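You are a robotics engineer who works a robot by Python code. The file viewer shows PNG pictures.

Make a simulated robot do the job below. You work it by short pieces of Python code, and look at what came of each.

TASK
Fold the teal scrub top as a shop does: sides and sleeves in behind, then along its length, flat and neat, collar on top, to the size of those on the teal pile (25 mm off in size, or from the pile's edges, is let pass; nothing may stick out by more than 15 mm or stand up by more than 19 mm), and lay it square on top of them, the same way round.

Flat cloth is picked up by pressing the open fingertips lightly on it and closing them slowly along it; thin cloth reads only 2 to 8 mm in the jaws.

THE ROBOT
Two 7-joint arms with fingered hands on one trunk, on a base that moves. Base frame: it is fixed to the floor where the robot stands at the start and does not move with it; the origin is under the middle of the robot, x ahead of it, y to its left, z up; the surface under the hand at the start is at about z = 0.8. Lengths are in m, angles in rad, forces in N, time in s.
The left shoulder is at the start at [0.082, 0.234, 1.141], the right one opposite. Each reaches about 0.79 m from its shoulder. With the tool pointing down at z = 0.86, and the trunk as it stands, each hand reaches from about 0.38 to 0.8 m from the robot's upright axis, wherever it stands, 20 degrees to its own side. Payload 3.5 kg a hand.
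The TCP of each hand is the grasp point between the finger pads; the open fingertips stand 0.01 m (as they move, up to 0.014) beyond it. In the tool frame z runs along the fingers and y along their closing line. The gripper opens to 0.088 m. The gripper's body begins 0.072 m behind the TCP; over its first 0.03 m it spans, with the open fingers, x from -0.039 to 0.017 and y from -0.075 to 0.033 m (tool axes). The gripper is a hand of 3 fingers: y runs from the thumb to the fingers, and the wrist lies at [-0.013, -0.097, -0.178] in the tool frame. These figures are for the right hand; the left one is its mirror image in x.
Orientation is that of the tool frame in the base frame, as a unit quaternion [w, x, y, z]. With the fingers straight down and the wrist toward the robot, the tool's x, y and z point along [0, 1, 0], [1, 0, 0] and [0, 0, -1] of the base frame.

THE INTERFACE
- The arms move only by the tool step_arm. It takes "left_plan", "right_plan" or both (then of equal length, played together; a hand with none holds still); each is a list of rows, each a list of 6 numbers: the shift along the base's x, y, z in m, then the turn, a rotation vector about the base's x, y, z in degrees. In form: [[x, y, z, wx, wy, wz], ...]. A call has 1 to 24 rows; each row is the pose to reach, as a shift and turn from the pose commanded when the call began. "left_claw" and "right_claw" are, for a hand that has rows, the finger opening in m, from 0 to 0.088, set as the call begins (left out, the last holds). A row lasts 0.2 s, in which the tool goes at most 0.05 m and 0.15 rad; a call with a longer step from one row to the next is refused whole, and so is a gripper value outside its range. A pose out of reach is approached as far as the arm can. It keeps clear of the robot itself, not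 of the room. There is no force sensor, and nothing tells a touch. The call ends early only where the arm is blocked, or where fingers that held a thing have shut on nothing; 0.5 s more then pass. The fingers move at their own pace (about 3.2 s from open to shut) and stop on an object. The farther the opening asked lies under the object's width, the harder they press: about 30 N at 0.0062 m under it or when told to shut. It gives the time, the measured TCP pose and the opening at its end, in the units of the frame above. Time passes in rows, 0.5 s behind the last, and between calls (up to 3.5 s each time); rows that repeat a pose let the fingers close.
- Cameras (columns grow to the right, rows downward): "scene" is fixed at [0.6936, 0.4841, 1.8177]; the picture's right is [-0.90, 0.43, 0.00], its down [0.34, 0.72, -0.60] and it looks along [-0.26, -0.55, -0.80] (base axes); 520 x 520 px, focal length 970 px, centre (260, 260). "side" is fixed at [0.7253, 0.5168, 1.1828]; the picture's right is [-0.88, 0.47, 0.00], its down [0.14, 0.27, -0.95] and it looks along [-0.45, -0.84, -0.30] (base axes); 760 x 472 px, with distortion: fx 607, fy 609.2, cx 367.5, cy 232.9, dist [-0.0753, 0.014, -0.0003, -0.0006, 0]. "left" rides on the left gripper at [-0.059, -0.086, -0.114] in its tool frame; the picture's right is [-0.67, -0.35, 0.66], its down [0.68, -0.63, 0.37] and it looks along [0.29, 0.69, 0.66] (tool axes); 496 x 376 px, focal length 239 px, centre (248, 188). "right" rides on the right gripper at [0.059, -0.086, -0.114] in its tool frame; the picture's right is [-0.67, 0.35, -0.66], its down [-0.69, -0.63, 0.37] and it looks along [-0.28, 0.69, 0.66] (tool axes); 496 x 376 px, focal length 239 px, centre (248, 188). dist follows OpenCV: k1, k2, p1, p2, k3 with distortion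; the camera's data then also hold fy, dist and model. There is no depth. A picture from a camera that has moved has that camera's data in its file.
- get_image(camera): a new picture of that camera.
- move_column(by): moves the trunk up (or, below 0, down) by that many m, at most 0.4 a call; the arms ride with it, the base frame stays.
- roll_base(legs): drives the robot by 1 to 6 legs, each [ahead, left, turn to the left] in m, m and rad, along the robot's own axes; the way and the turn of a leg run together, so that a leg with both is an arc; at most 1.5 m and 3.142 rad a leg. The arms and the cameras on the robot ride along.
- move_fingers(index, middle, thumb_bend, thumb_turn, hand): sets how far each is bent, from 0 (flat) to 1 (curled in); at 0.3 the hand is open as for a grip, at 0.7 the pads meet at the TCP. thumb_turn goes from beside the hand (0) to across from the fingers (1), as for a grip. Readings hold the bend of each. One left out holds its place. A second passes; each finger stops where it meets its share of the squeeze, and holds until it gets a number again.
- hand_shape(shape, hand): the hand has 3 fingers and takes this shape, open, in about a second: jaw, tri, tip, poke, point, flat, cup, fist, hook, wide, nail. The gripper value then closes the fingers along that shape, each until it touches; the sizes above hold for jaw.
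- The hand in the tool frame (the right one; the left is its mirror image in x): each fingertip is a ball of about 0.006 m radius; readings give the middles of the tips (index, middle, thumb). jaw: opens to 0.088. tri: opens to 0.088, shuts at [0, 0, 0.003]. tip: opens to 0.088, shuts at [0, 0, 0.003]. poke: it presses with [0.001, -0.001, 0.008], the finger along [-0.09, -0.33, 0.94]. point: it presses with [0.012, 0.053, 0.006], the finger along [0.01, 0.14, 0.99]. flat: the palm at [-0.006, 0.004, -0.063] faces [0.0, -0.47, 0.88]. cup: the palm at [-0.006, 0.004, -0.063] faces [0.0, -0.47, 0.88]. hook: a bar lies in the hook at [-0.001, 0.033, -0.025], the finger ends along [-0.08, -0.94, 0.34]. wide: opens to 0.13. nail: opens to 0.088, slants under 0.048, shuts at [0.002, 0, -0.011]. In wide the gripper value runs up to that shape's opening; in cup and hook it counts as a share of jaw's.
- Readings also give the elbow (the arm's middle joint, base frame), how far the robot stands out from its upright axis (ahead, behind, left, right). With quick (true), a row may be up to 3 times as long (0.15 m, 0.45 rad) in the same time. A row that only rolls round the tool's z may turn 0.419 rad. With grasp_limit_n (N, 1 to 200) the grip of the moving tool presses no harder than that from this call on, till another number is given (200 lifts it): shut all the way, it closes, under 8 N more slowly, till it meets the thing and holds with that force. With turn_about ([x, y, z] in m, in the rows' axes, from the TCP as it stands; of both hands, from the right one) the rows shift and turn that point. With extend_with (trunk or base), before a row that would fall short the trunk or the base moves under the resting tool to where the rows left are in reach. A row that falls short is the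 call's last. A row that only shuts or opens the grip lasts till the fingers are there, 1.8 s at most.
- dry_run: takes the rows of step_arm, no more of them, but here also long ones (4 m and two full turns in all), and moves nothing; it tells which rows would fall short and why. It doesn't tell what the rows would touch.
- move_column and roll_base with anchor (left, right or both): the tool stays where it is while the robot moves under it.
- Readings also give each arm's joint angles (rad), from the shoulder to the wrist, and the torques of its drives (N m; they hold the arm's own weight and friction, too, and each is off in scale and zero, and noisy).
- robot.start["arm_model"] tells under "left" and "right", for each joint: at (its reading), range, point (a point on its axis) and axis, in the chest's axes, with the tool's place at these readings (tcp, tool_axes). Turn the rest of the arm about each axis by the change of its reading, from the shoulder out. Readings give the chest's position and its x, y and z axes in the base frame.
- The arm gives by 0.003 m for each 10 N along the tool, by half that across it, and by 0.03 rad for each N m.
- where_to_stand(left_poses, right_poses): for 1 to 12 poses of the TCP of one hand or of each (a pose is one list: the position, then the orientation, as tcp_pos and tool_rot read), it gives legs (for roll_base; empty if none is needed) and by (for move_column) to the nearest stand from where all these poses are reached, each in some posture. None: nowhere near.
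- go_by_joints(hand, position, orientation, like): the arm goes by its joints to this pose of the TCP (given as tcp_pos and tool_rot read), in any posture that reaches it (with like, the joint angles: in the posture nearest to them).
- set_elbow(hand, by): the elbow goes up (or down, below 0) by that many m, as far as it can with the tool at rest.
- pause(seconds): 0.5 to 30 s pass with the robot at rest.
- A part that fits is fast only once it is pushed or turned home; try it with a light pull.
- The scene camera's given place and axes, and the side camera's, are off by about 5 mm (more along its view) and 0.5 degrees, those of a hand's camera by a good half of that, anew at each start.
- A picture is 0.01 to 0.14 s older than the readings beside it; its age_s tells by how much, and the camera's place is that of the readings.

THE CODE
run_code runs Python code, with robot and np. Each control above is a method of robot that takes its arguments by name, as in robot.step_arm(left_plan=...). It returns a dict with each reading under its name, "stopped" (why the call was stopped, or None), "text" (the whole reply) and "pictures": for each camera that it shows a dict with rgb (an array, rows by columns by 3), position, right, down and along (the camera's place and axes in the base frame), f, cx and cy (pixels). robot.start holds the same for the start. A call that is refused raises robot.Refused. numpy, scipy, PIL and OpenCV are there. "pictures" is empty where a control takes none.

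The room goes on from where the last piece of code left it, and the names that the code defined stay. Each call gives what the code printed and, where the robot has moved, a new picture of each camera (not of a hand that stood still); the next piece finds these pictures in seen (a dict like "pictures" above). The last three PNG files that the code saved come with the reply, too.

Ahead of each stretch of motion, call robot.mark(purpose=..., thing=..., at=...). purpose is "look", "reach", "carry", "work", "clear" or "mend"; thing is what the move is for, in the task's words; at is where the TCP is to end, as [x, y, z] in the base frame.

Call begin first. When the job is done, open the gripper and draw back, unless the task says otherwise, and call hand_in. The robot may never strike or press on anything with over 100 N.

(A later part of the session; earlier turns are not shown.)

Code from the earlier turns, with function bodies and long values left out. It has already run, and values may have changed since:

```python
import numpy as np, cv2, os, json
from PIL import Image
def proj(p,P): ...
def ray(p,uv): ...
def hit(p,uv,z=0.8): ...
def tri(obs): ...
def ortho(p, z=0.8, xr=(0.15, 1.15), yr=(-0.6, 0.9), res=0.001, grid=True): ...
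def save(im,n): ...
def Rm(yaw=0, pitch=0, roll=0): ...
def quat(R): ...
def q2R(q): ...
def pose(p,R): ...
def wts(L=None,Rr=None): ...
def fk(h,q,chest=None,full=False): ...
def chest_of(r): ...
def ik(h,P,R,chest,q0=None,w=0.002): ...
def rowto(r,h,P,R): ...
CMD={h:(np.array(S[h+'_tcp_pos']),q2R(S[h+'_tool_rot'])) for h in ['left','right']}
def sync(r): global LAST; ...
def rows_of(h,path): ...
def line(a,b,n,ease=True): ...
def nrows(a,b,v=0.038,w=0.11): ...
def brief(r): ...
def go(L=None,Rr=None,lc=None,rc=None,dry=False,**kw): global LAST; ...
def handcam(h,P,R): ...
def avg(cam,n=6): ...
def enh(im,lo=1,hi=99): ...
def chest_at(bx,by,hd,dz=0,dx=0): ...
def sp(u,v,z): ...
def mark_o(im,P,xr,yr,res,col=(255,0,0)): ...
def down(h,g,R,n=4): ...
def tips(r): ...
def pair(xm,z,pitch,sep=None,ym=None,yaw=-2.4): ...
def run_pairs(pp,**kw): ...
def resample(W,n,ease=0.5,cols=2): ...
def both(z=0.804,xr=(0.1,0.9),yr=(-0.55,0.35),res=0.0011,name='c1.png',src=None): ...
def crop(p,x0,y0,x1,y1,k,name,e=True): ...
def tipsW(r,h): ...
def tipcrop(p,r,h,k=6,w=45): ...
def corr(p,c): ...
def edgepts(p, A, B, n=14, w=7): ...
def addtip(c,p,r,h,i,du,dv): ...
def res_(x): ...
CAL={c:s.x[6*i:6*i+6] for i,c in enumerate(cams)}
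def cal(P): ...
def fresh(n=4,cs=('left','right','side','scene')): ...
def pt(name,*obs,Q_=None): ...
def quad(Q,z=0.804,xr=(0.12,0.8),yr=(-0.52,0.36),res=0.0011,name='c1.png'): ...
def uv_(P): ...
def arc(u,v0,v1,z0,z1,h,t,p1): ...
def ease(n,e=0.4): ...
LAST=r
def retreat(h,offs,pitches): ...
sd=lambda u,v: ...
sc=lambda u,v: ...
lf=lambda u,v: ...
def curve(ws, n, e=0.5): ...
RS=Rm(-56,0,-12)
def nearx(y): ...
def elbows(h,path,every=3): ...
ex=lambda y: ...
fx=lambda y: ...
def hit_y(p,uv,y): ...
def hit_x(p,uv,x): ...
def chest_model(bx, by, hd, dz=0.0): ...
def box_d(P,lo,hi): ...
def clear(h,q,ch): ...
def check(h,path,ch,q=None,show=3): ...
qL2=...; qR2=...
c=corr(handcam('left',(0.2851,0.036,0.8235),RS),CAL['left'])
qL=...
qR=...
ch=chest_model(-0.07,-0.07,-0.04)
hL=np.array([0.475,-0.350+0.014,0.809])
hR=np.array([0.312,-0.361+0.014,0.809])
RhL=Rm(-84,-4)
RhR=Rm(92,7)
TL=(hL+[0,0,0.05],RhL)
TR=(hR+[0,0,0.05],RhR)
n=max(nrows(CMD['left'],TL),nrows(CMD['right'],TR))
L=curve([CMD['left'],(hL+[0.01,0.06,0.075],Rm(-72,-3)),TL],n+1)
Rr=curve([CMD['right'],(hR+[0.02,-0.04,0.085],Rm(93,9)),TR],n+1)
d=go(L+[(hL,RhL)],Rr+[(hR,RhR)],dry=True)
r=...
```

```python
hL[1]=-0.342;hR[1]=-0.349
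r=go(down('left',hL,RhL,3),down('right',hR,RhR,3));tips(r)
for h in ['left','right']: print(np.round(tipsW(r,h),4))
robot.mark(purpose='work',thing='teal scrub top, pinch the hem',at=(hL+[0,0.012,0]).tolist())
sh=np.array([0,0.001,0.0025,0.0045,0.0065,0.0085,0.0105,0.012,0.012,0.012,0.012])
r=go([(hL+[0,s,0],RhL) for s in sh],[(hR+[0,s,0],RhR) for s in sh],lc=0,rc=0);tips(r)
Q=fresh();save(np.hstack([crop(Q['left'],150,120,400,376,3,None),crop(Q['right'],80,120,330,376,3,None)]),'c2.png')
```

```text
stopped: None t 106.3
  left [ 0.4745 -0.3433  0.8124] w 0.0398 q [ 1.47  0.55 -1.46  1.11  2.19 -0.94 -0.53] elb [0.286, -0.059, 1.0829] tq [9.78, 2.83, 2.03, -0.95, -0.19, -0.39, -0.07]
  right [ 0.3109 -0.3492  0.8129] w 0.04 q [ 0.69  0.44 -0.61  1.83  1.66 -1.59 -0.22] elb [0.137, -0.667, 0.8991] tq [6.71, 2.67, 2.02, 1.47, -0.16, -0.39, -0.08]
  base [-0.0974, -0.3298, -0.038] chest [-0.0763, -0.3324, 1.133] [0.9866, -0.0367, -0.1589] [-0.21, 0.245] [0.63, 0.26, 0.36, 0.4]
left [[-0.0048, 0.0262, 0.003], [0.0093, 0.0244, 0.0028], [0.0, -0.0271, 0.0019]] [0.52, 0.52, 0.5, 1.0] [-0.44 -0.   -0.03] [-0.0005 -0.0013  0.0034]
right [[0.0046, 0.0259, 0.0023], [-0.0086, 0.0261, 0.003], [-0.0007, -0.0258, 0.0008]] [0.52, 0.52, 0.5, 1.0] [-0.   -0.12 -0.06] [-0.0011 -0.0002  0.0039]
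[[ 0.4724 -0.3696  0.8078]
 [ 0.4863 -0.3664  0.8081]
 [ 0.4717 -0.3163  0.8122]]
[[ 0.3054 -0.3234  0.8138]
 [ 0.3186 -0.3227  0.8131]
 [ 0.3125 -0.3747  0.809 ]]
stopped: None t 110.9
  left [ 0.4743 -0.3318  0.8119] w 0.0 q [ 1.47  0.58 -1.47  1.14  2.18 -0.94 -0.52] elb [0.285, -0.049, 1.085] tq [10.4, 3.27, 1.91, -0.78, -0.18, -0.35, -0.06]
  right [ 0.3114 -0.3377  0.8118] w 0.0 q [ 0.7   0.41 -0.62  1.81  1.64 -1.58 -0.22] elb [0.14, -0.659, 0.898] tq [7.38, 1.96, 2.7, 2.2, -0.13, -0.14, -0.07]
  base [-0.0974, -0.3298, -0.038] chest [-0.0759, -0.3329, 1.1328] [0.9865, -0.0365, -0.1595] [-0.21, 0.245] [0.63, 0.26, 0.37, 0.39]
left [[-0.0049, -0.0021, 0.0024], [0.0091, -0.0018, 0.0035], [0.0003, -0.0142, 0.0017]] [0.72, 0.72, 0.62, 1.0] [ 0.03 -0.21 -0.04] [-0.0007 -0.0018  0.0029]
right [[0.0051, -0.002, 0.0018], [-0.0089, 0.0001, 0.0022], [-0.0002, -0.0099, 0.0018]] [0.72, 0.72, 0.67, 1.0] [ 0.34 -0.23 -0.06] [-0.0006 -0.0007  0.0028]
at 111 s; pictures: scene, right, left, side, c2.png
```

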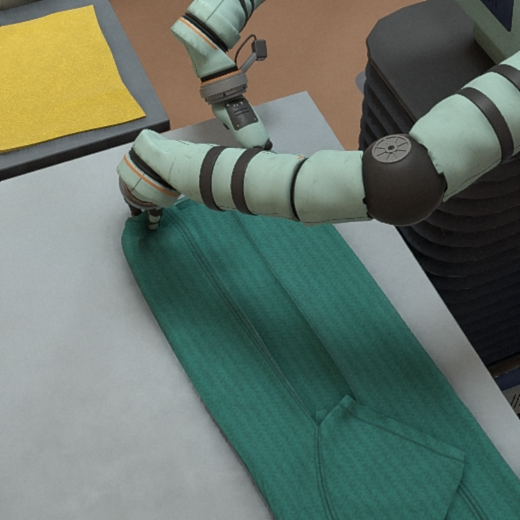

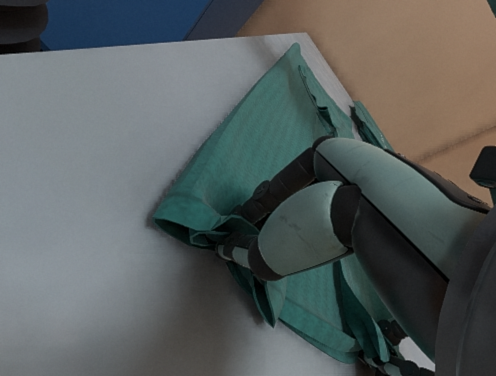

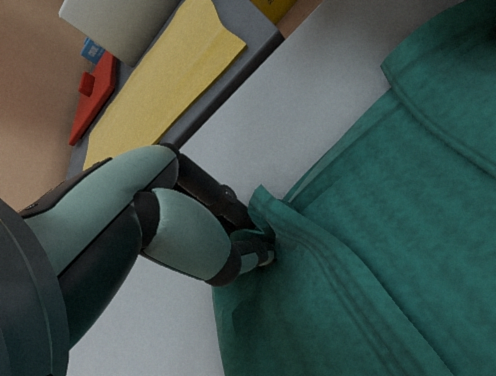

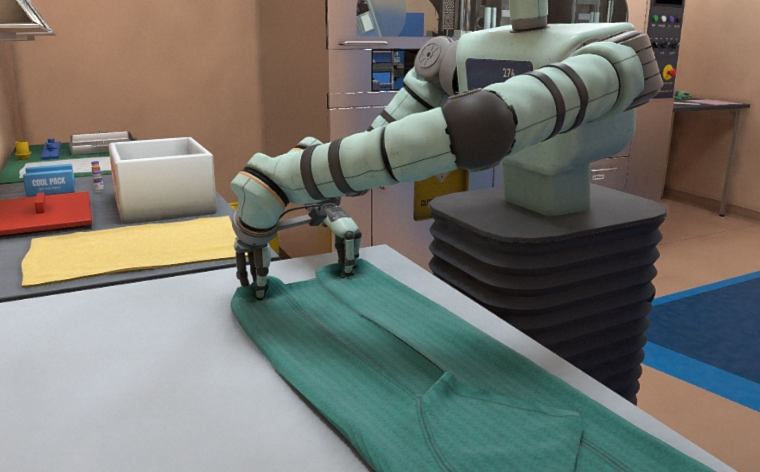

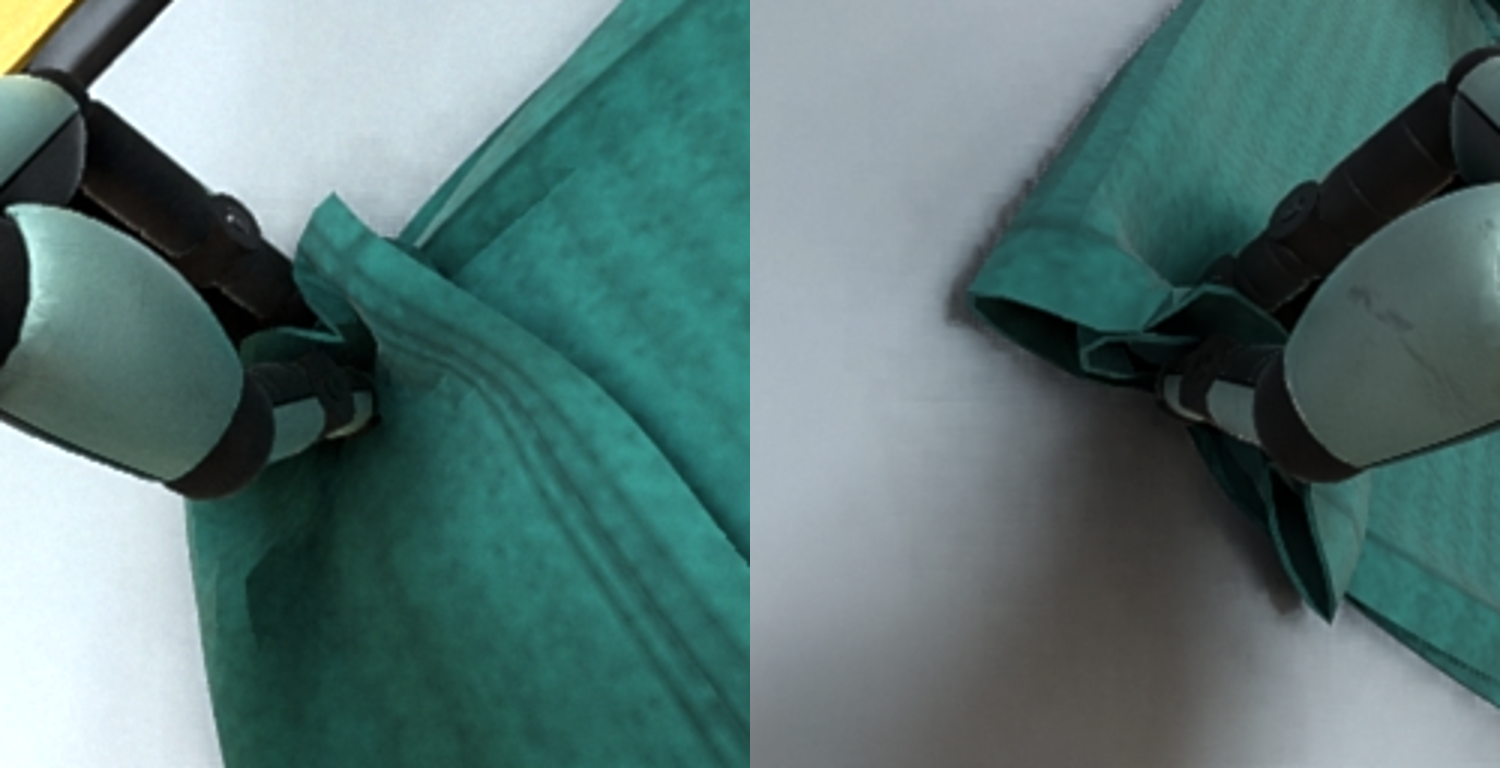

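```python
aL=CMD['left'][0].copy();aR=CMD['right'][0].copy();aL[2]=aR[2]=0.812
W=resample([(0,0),(-0.012,0.014),(-0.05,0.027),(-0.105,0.033)],9)
L=[(aL+[0.002*i/8,w[0],w[1]],Rm(-84,-4)) for i,w in enumerate(W)];Rr=[(aR+[0,w[0],w[1]],Rm(92,7)) for w in W]
robot.mark(purpose='work',thing='teal scrub top, slide it right and fold the hem up to the shoulders',at=L[-1][0].tolist())
d=go(L,Rr,dry=True)
if 'every row' in d['text']:
    r=go(L,Rr);tips(r)
    Q=fresh();both(src=Q,z=0.812,xr=(0.12,0.7))
```

```text
every row is in reach
left fingertips at the last pose, as now bent (base frame): [[0.472, -0.433, 0.843], [0.486, -0.432, 0.842], [0.476, -0.421, 0.844]]
right fingertips at the last pose, as now bent (base frame): [[0.307, -0.443, 0.842], [0.321, -0.441, 0.843], [0.313, -0.451, 0.841]]
stopped: None t 113.9
  left [ 0.4772 -0.4352  0.8451] w 0.0 q [ 1.6   0.3  -1.47  0.88  2.23 -1.   -0.44] elb [0.289, -0.142, 1.098] tq [14.61, 3.26, 4.39, -0.42, 0.32, 0.16, 0.01]
  right [ 0.3117 -0.4413  0.8444] w 0.0 q [ 0.63  0.68 -0.47  1.94  1.92 -1.65 -0.26] elb [0.118, -0.737, 0.927] tq [8.42, 4.34, 5.08, 3.35, 0.24, 0.25, -0.03]
  base [-0.0974, -0.3298, -0.038] chest [-0.0739, -0.3331, 1.1324] [0.9862, -0.0365, -0.1617] [-0.21, 0.245] [0.63, 0.26, 0.3, 0.47]
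left [[-0.0049, -0.0021, 0.0024], [0.009, -0.0026, 0.003], [-0.0006, -0.014, 0.0018]] [0.72, 0.72, 0.63, 1.0] [ 0.02 -0.09 -0.04] [ 0.0002 -0.0002  0.0001]
right [[0.0051, -0.0033, 0.0024], [-0.0086, -0.0001, 0.0029], [-0.0012, -0.0089, 0.0014]] [0.72, 0.72, 0.67, 1.0] [-0.01  0.22  0.08] [-0.0003  0.0007 -0.0006]
at 114 s; pictures: scene, right, left, side, c1.png
```

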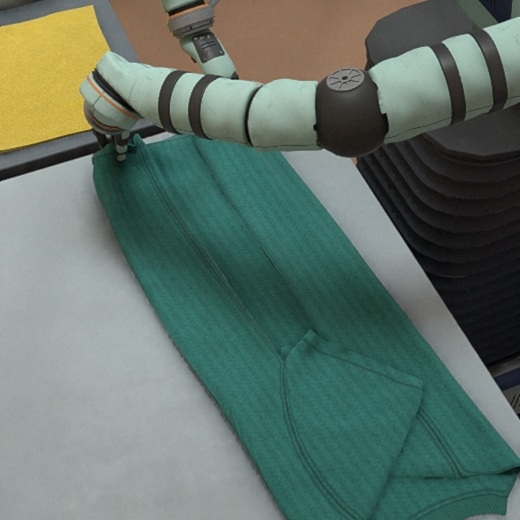

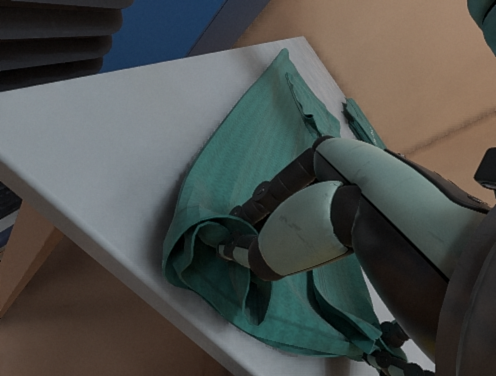

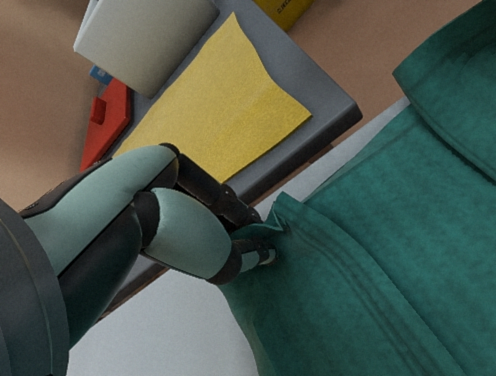

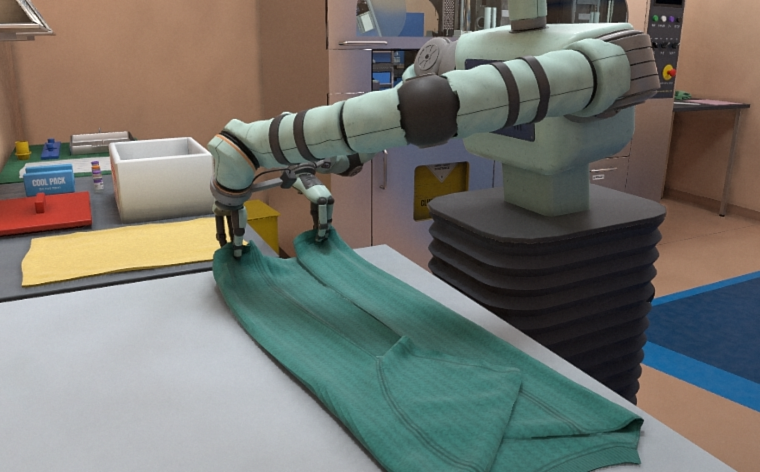

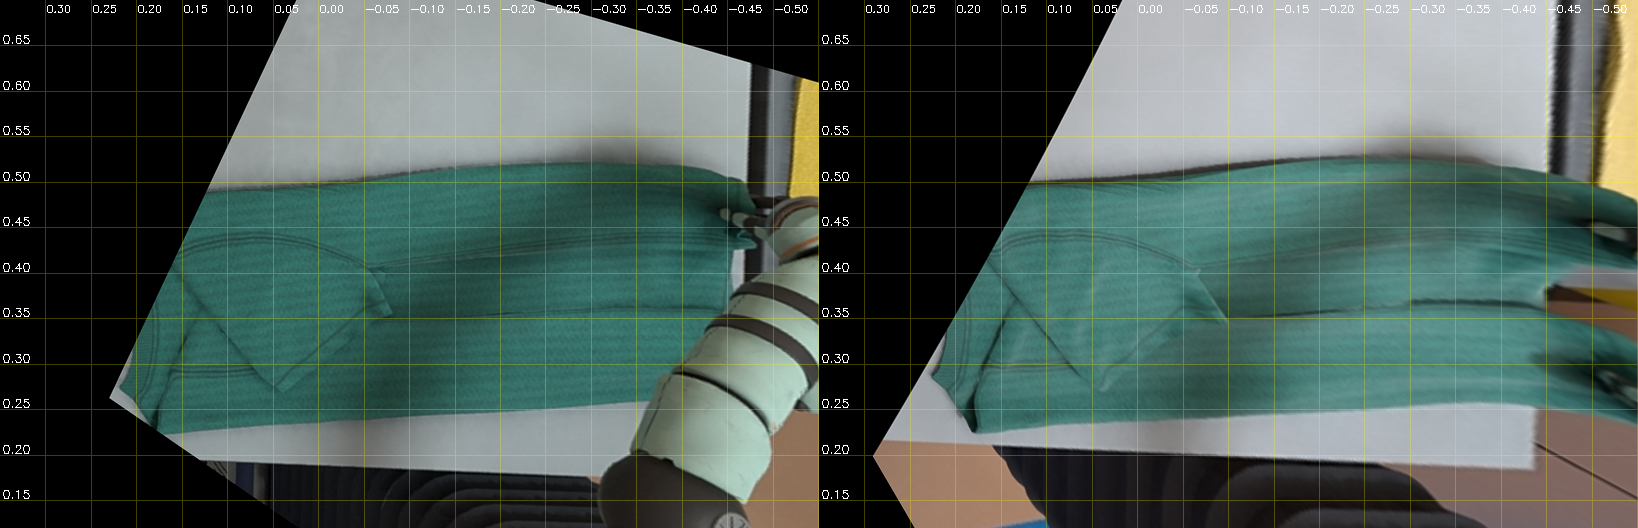

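```python
def cropg(p,x0,y0,x1,y1,k,name=None,gam=0.55):
    im=(255*(p['rgb'][y0:y1,x0:x1]/255.)**gam).astype(np.uint8)
    im=Image.fromarray(im).resize(((x1-x0)*k,(y1-y0)*k),Image.BICUBIC)
    if name: im.save(name)
    return np.array(im)
Q=fresh(8)
cropg(Q['right'],140,186,440,376,5,'c1.png');cropg(Q['left'],190,40,470,330,4,'c2.png');cropg(Q['side'],200,200,380,320,7,'c3.png',0.8)
```

```text
at 114 s; pictures: c1.png, c2.png, c3.png
```

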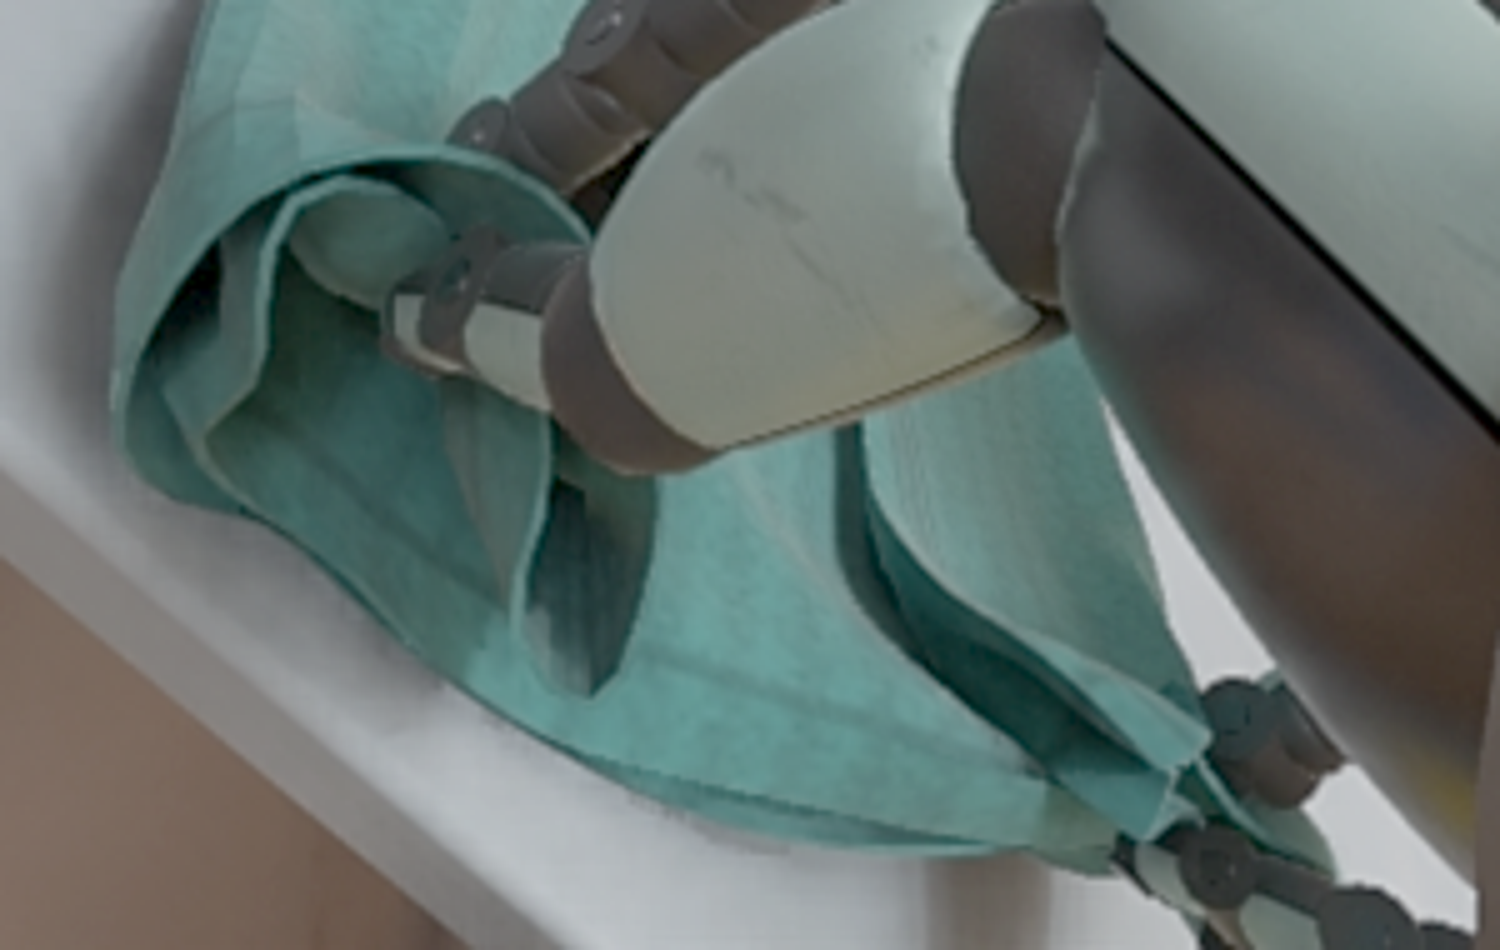

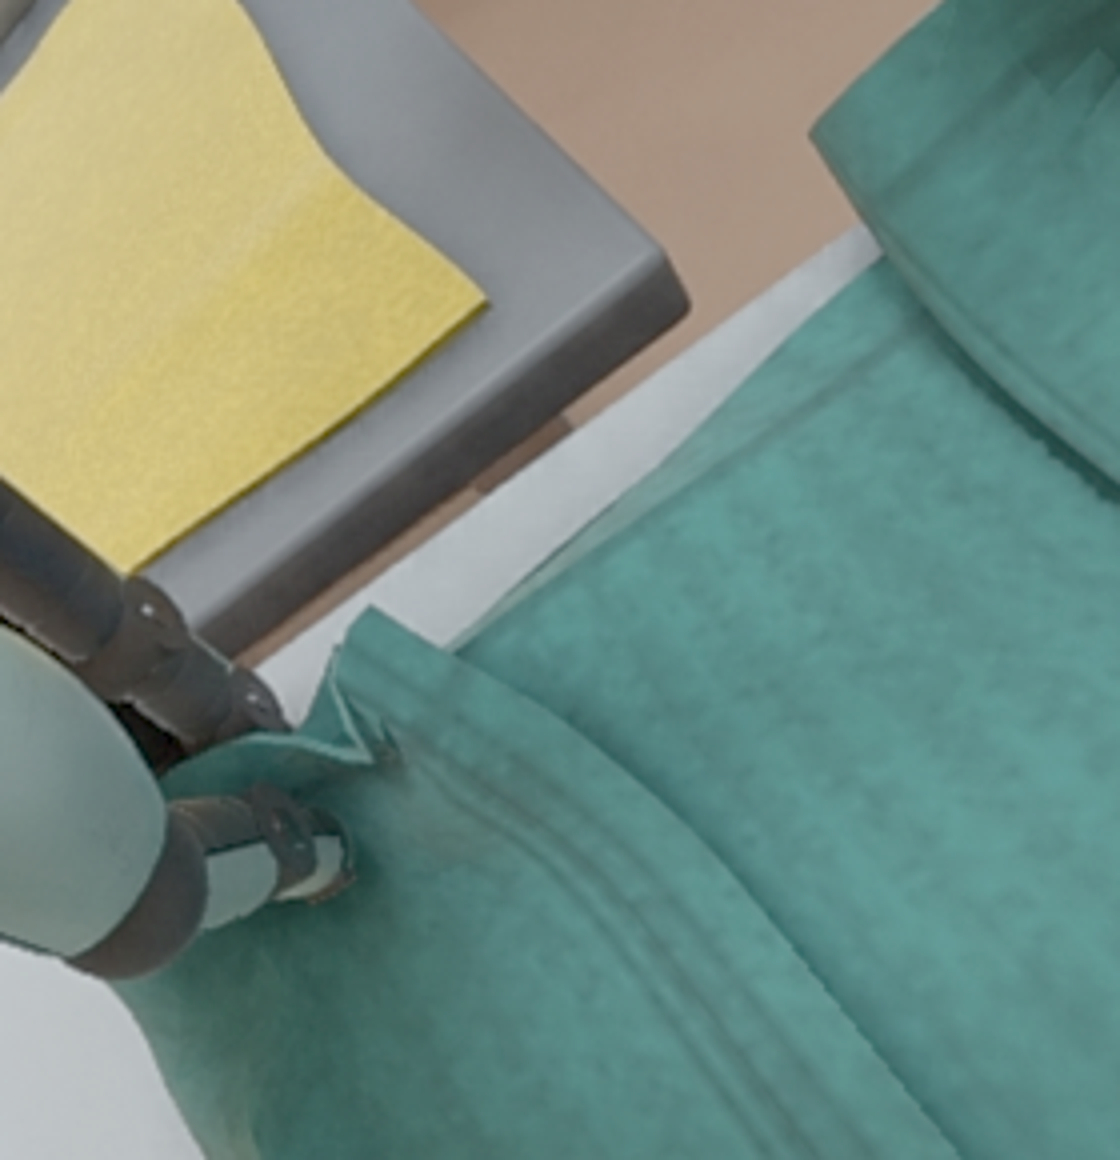

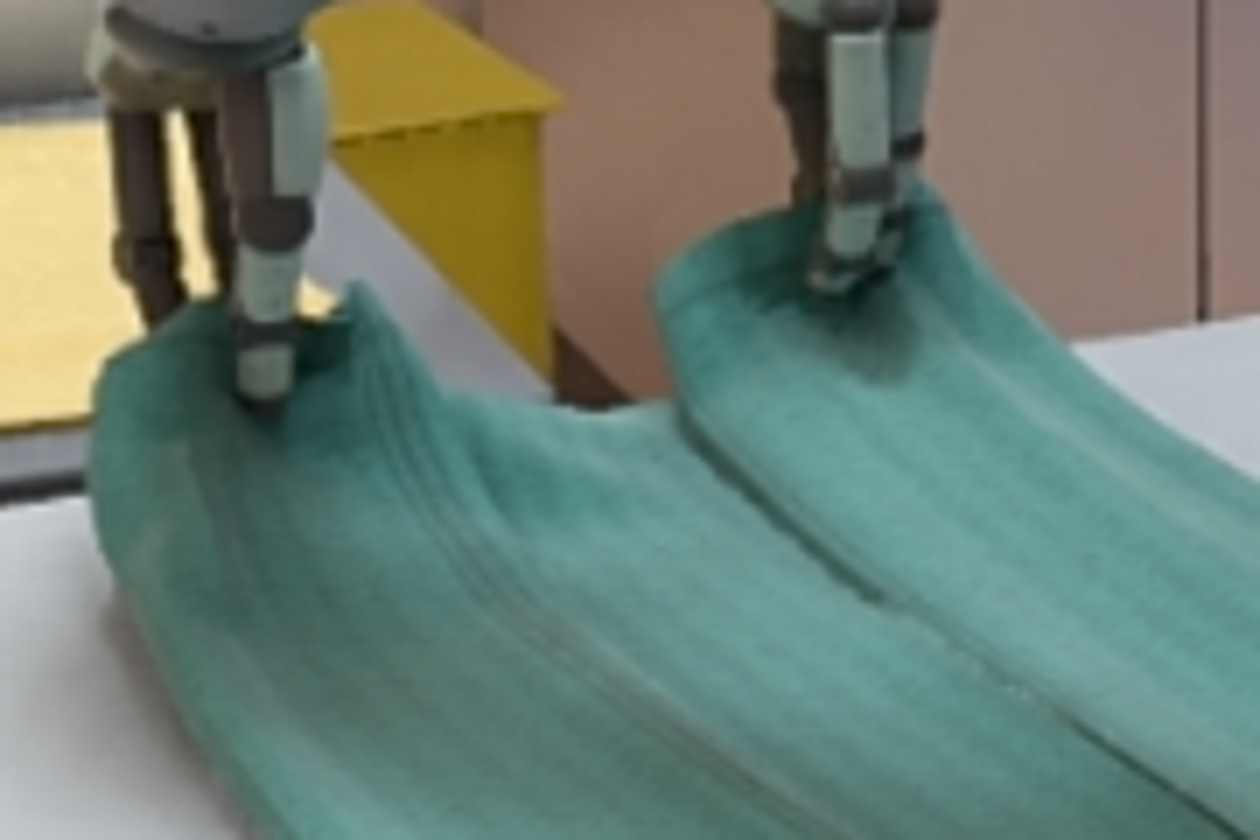

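```python
print('table end',[np.round(hit(Q['right'],uv,0.8),3).tolist() for uv in [(0,160),(120,265),(238,365)]],[np.round(hit(Q['left'],uv,0.8),3).tolist() for uv in [(408,97),(330,147),(255,204)]])
print('body hem',np.round(hit(Q['right'],(200,300),0.803),3),np.round(hit(Q['right'],(255,335),0.803),3))
print('neighbour corner',tri([(Q['left'],(356,102)),(Q['scene'],(169,121)),(Q['side'],(279,257))]))
TL=(np.array([0.474,-0.50,0.84]),Rm(-80,6));TR=(np.array([0.309,-0.507,0.826]),Rm(88,18))
L=line(CMD['left'],TL,6);Rr=line(CMD['right'],TR,6)
robot.mark(purpose='mend',thing='teal scrub top, hem over the table end to grip all layers',at=TR[0].tolist())
d=go(L,Rr,dry=True)
if 'every row' in d['text']:
    r=go(L,Rr)
```

```text
table end [[0.199, -0.474, 0.8], [0.277, -0.479, 0.8], [0.377, -0.483, 0.8]] [[0.356, -0.475, 0.8], [0.414, -0.483, 0.8], [0.493, -0.487, 0.8]]
body hem [ 0.33  -0.467  0.803] [ 0.382 -0.462  0.803]
neighbour corner (array([ 0.37471632, -0.50100684,  0.79669932]), [np.float64(0.003746901999378022), np.float64(0.002282117869032708), np.float64(0.0014942884289060939)])
every row is in reach
left fingertips at the last pose, as now bent (base frame): [[0.469, -0.499, 0.838], [0.483, -0.496, 0.837], [0.471, -0.487, 0.836]]
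right fingertips at the last pose, as now bent (base frame): [[0.304, -0.509, 0.824], [0.318, -0.506, 0.823], [0.31, -0.514, 0.821]]
stopped: None t 115.8
  left [ 0.4746 -0.5001  0.8401] w 0.0 q [ 1.55  0.18 -1.39  0.78  2.17 -0.82 -0.49] elb [0.278, -0.173, 1.075] tq [14.32, 2.84, 4.4, 0.31, 0.39, 0.2, 0.01]
  right [ 0.309  -0.5064  0.8255] w 0.0 q [ 0.4   0.72 -0.24  1.87  2.09 -1.6  -0.57] elb [0.054, -0.762, 0.91] tq [7.57, 5.84, 5.17, 3.34, 0.41, 0.2, -0.06]
  base [-0.0974, -0.3298, -0.038] chest [-0.0742, -0.3338, 1.1323] [0.9862, -0.0364, -0.1615] [-0.21, 0.245] [0.62, 0.26, 0.3, 0.5]
at 116 s; pictures: scene, right, left, side
```

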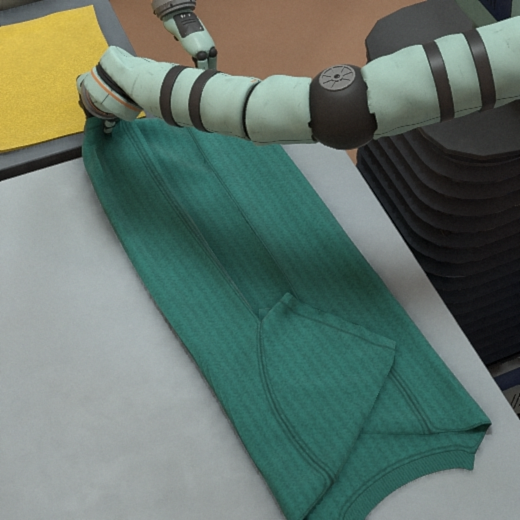

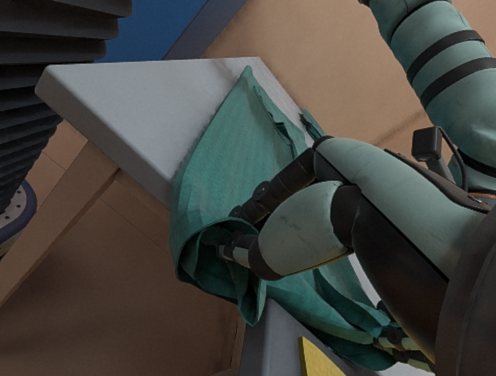

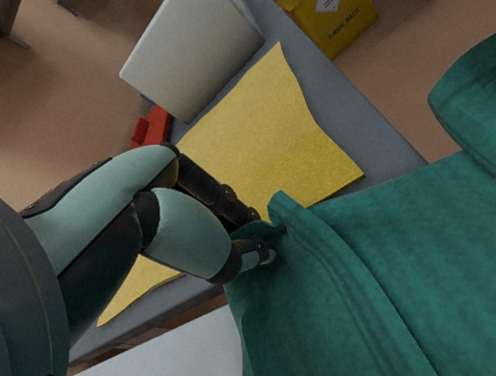

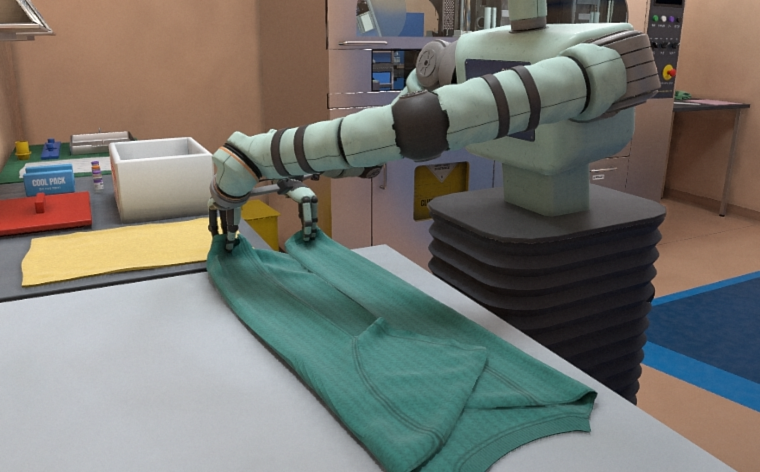

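```python
RpR=Rm(83,55)
P,R=CMD['right']
Rr=[(P+[0,0,0.002],R),(P+[0,-0.001,0.004],R),(P+[0,-0.003,0.005],R),(P+[0,-0.006,0.005],Rm(88,21))]+curve([(P+[0,-0.006,0.005],Rm(88,21)),(np.array([0.303,-0.532,0.823]),Rm(85,40)),(np.array([0.298,-0.54,0.808]),RpR)],7)
check('right',Rr,chest_of(LAST),show=5)
robot.mark(purpose='mend',thing='teal scrub top, grip the hem anew',at=Rr[-1][0].tolist())
d=go(Rr=Rr,dry=True)
if 'every row' in d['text']:
    r=go(Rr=Rr,rc=0.062);print(np.round(tipsW(r,'right'),3))
    Q=fresh(6);cropg(Q['right'],100,76,440,376,4,'c1.png')
```

```text
right [ 0.31 -0.51  0.83] err 0.0 0.0 elb [ 0.06 -0.76  0.91] clr [0.87 0.11 1.29 0.13] q [ 0.4  0.7 -0.2  1.9  2.1 -1.6 -0.6]
   right [ 0.31 -0.52  0.83] err 0.0 0.0 elb [ 0.03 -0.76  0.9 ] clr [0.87 0.13 1.29 0.13] q [ 0.3  0.7 -0.1  1.8  2.3 -1.6 -0.7]
   right [ 0.3  -0.54  0.81] err 0.0 0.0 elb [ 0.   -0.72  0.87] clr [0.87 0.15 1.29 0.11] q [ 0.2  0.5  0.   1.5  2.7 -1.8 -1.1]
right worst clear (cab,tab,wall,body) [0.87 0.11 1.29 0.11] maxerr 0.0
every row is in reach
right fingertips at the last pose, as now bent (base frame): [[0.293, -0.54, 0.804], [0.307, -0.538, 0.806], [0.299, -0.543, 0.799]]
stopped: None t 119.7
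  left [ 0.4747 -0.4999  0.84  ] w 0.0 q [ 1.55  0.18 -1.39  0.78  2.17 -0.82 -0.5 ] elb [0.278, -0.173, 1.075] tq [14.67, 2.66, 4.22, 0.21, 0.35, 0.18, 0.01]
  right [ 0.2983 -0.5399  0.808 ] w 0.0631 q [ 0.2   0.53 -0.01  1.5   2.68 -1.74 -1.08] elb [-0.002, -0.724, 0.868] tq [5.07, 6.05, 3.86, 4.13, 0.55, 0.24, -0.01]
  base [-0.0974, -0.3298, -0.038] chest [-0.0744, -0.3337, 1.1323] [0.9862, -0.0364, -0.1613] [-0.21, 0.245] [0.62, 0.26, 0.3, 0.46]
[[ 0.297 -0.516  0.836]
 [ 0.31  -0.518  0.837]
 [ 0.296 -0.559  0.775]]
at 120 s; pictures: scene, right, side, c1.png
```

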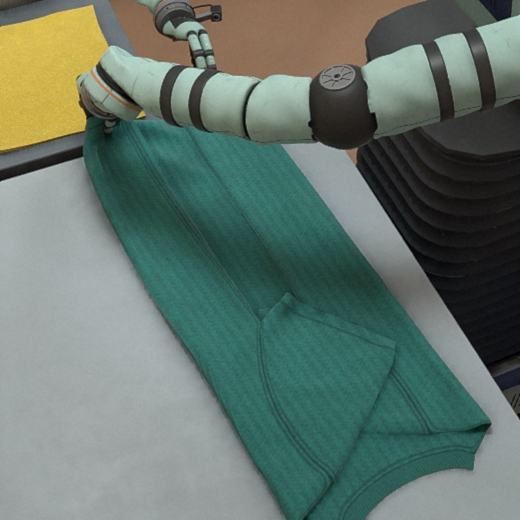

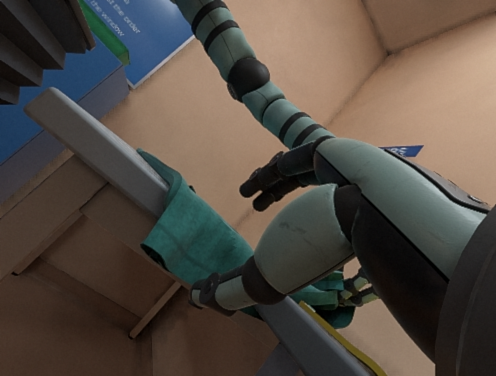

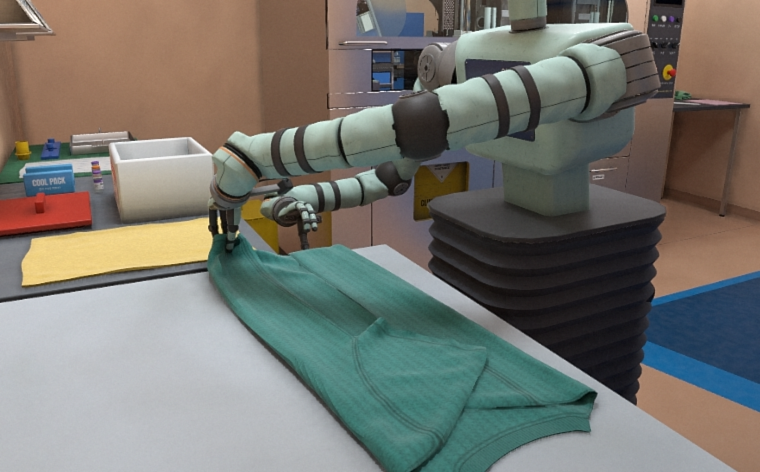

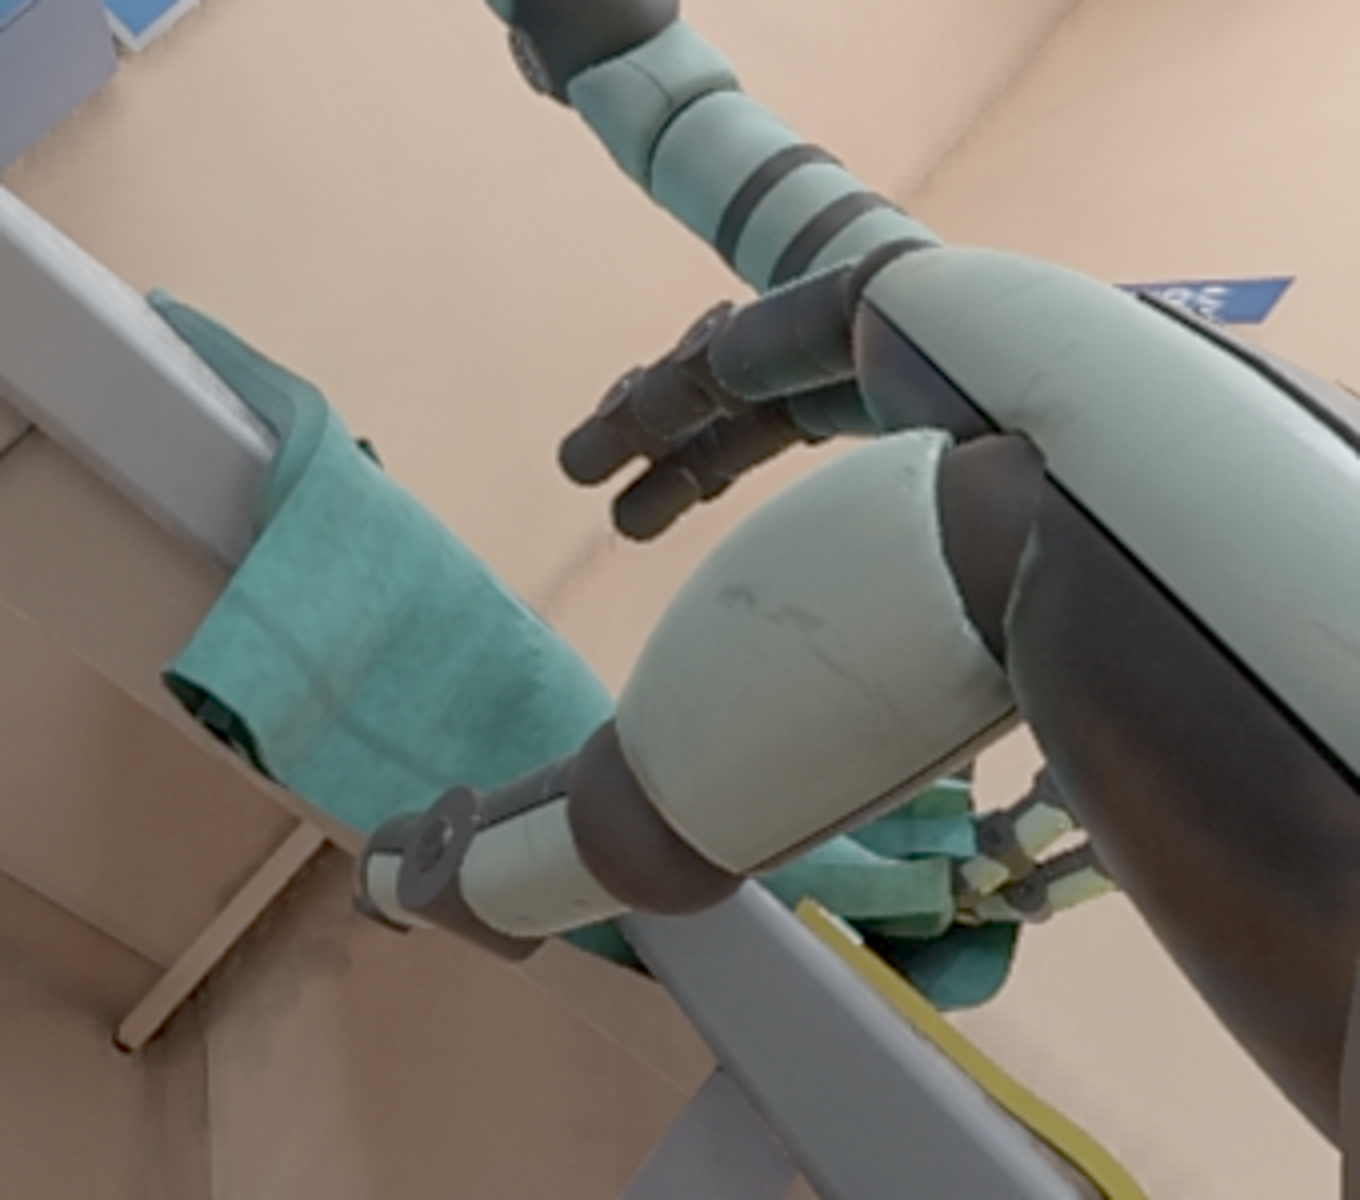

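```python
p=Q['right']
for nm,uv,xs in [('corner',(141,245),(0.258,0.264,0.27)),('edge',(190,285),(0.30,0.31,0.32)),('edge2',(168,270),(0.28,0.29)),('knee',(181,178),(0.262,0.27))]:
    print(nm,[np.round(hit_x(p,uv,x),3).tolist() for x in xs])
print('table top edge',[np.round(hit_y(p,uv,-0.476),3).tolist() for uv in [(52,87),(165,186),(26,108),(156,217)]])
for pt_ in [70,80]:
    Rq=Rm(80,pt_)
    path=curve([CMD['right'],(np.array([0.297,-0.53,0.79]),Rq),(np.array([0.303,-0.482,0.792]),Rq),(np.array([0.302,-0.493,0.808]),Rq)],8)
    check('right',path,chest_of(LAST),show=4)
```

```text
corner [[0.258, -0.55, 0.773], [0.264, -0.528, 0.767], [0.27, -0.507, 0.761]]
edge [[0.3, -0.537, 0.767], [0.31, -0.519, 0.762], [0.32, -0.502, 0.757]]
edge2 [[0.28, -0.544, 0.769], [0.29, -0.521, 0.762]]
knee [[0.262, -0.486, 0.811], [0.27, -0.446, 0.813]]
table top edge [[0.168, -0.476, 0.798], [0.26, -0.476, 0.799], [0.168, -0.476, 0.779], [0.272, -0.476, 0.776]]
   right [ 0.3  -0.54  0.8 ] err 0.0 0.0 elb [ 0.   -0.72  0.87] clr [0.87 0.15 1.29 0.11] q [ 0.2  0.5 -0.   1.4  2.7 -1.8 -1.1]
   right [ 0.3  -0.52  0.79] err 0.0 0.0 elb [ 0.01 -0.67  0.84] clr [0.87 0.13 1.29 0.09] q [ 0.2  0.3  0.1  1.3  2.8 -1.9 -1.1]
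   right [ 0.3  -0.49  0.81] err 0.0 0.0 elb [ 0.   -0.66  0.84] clr [0.87 0.11 1.29 0.08] q [ 0.2  0.3  0.1  1.4  2.7 -1.9 -1.1]
right worst clear (cab,tab,wall,body) [0.87 0.1  1.29 0.08] maxerr 0.0
   right [ 0.3  -0.54  0.8 ] err 0.0 0.0 elb [ 0.   -0.72  0.86] clr [0.87 0.15 1.29 0.11] q [ 0.2  0.5 -0.   1.4  2.7 -1.8 -1.1]
   right [ 0.3  -0.53  0.79] err 0.005 3.2 elb [ 0.03 -0.6   0.83] clr [0.87 0.12 1.29 0.06] q [ 0.3  0.   0.5  1.2  2.8 -2.4 -0.8]
   right [ 0.3  -0.49  0.81] err 0.0 0.0 elb [ 0.03 -0.58  0.83] clr [0.86 0.09 1.29 0.05] q [ 0.3 -0.   0.5  1.2  2.8 -2.4 -0.7]
right worst clear (cab,tab,wall,body) [0.86 0.08 1.29 0.05] maxerr 0.0143
at 120 s; pictures: none, as the robot has not moved
```

```python
Rq=Rm(79,68)
Rr=curve([CMD['right'],(np.array([0.298,-0.538,0.793]),Rm(80,65)),(np.array([0.301,-0.515,0.789]),Rq),(np.array([0.306,-0.479,0.791]),Rq)],9)
d=go(Rr=Rr,dry=True)
if 'every row' in d['text']:
    r=go(Rr=Rr,rc=0.088);print(np.round(tipsW(r,'right'),3))
    Q=fresh(4,('right',));cropg(Q['right'],100,76,440,376,4,'c1.png')
```

```text
every row is in reach
right fingertips at the last pose, as now bent (base frame): [[0.304, -0.461, 0.824], [0.318, -0.464, 0.824], [0.304, -0.49, 0.754]]
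stopped: None t 121.9
  left [ 0.4747 -0.4997  0.84  ] w 0.0 q [ 1.55  0.18 -1.39  0.78  2.17 -0.82 -0.49] elb [0.279, -0.173, 1.074] tq [14.7, 2.55, 4.13, 0.3, 0.33, 0.24, 0.04]
  right [ 0.3057 -0.4782  0.7904] w 0.0829 q [ 0.21  0.26  0.04  1.38  2.67 -1.79 -1.18] elb [-0.001, -0.651, 0.837] tq [4.99, 3.29, 2.29, 4.54, 0.57, 0.16, -0.05]
  base [-0.0974, -0.3298, -0.038] chest [-0.0741, -0.3332, 1.1318] [0.9861, -0.0365, -0.162] [-0.21, 0.245] [0.62, 0.26, 0.3, 0.39]
[[ 0.305 -0.458  0.836]
 [ 0.319 -0.458  0.835]
 [ 0.303 -0.496  0.743]]
at 122 s; pictures: scene, right, side, c1.png
```

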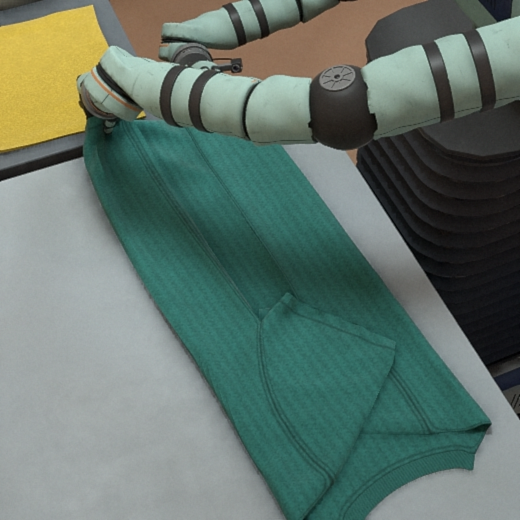

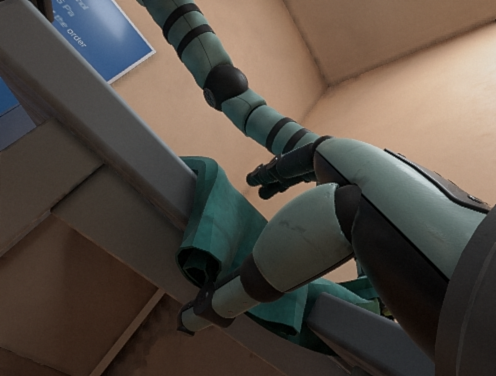

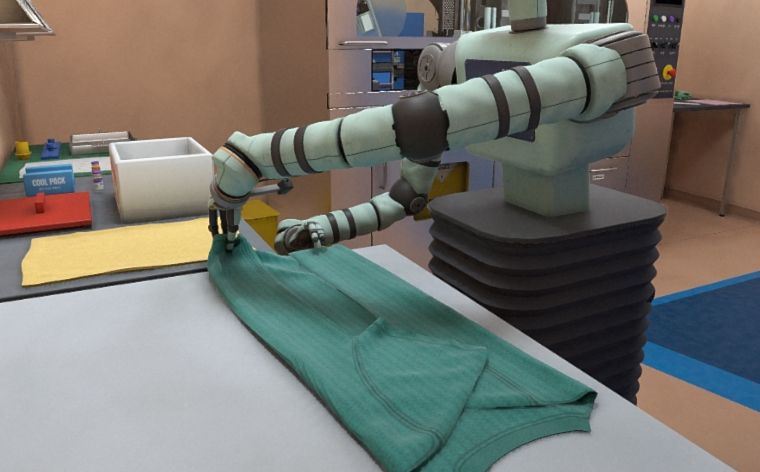

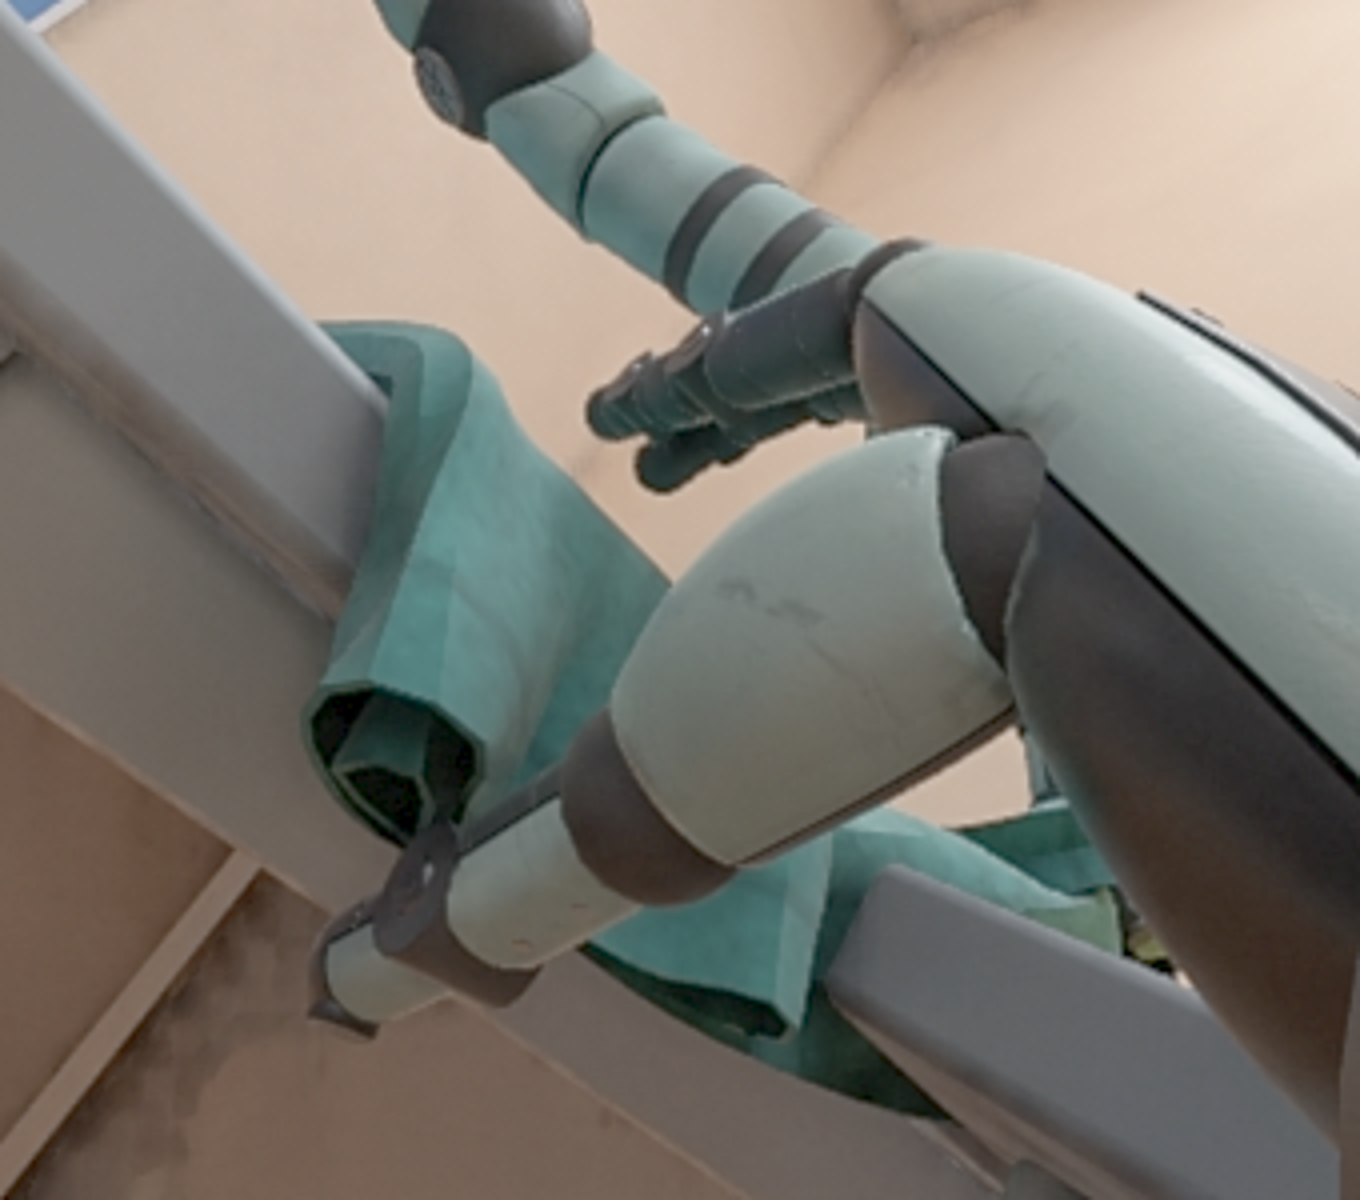

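```python
p=Q['right'];print(np.round(p['position'],3))
for nm,uv in [('loop left',(176,257)),('loop top',(192,246)),('loop right',(221,264)),('loop bottom',(200,286)),('knee out',(215,160)),('knee in',(196,171)),('flap corner',(298,334)),('flap edge',(255,315)),('body',(335,355))]:
    print(nm,[np.round(hit_y(p,uv,y),3).tolist() for y in (-0.485,-0.50,-0.515,-0.53)])
print([np.round(hit_y(p,uv,-0.476),3).tolist() for uv in [(195,172),(183,230),(100,106)]])
```

```text
[ 0.225 -0.599  0.756]
loop left [[0.281, -0.485, 0.758], [0.274, -0.5, 0.758], [0.266, -0.515, 0.757], [0.259, -0.53, 0.757]]
loop top [[0.284, -0.485, 0.767], [0.276, -0.5, 0.765], [0.269, -0.515, 0.764], [0.261, -0.53, 0.762]]
loop right [[0.306, -0.485, 0.77], [0.295, -0.5, 0.768], [0.284, -0.515, 0.766], [0.274, -0.53, 0.764]]
loop bottom [[0.303, -0.485, 0.754], [0.293, -0.5, 0.754], [0.282, -0.515, 0.755], [0.272, -0.53, 0.755]]
knee out [[0.263, -0.485, 0.808], [0.258, -0.5, 0.801], [0.253, -0.515, 0.794], [0.248, -0.53, 0.787]]
knee in [[0.259, -0.485, 0.796], [0.255, -0.5, 0.79], [0.25, -0.515, 0.785], [0.245, -0.53, 0.78]]
flap corner [[0.398, -0.485, 0.769], [0.375, -0.5, 0.767], [0.352, -0.515, 0.765], [0.329, -0.53, 0.764]]
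flap edge [[0.349, -0.485, 0.76], [0.333, -0.5, 0.76], [0.317, -0.515, 0.759], [0.3, -0.53, 0.758]]
body [[0.458, -0.485, 0.776], [0.427, -0.5, 0.773], [0.397, -0.515, 0.77], [0.366, -0.53, 0.768]]
[[0.262, -0.476, 0.798], [0.279, -0.476, 0.771], [0.211, -0.476, 0.787]]
at 122 s; pictures: none, as the robot has not moved
```

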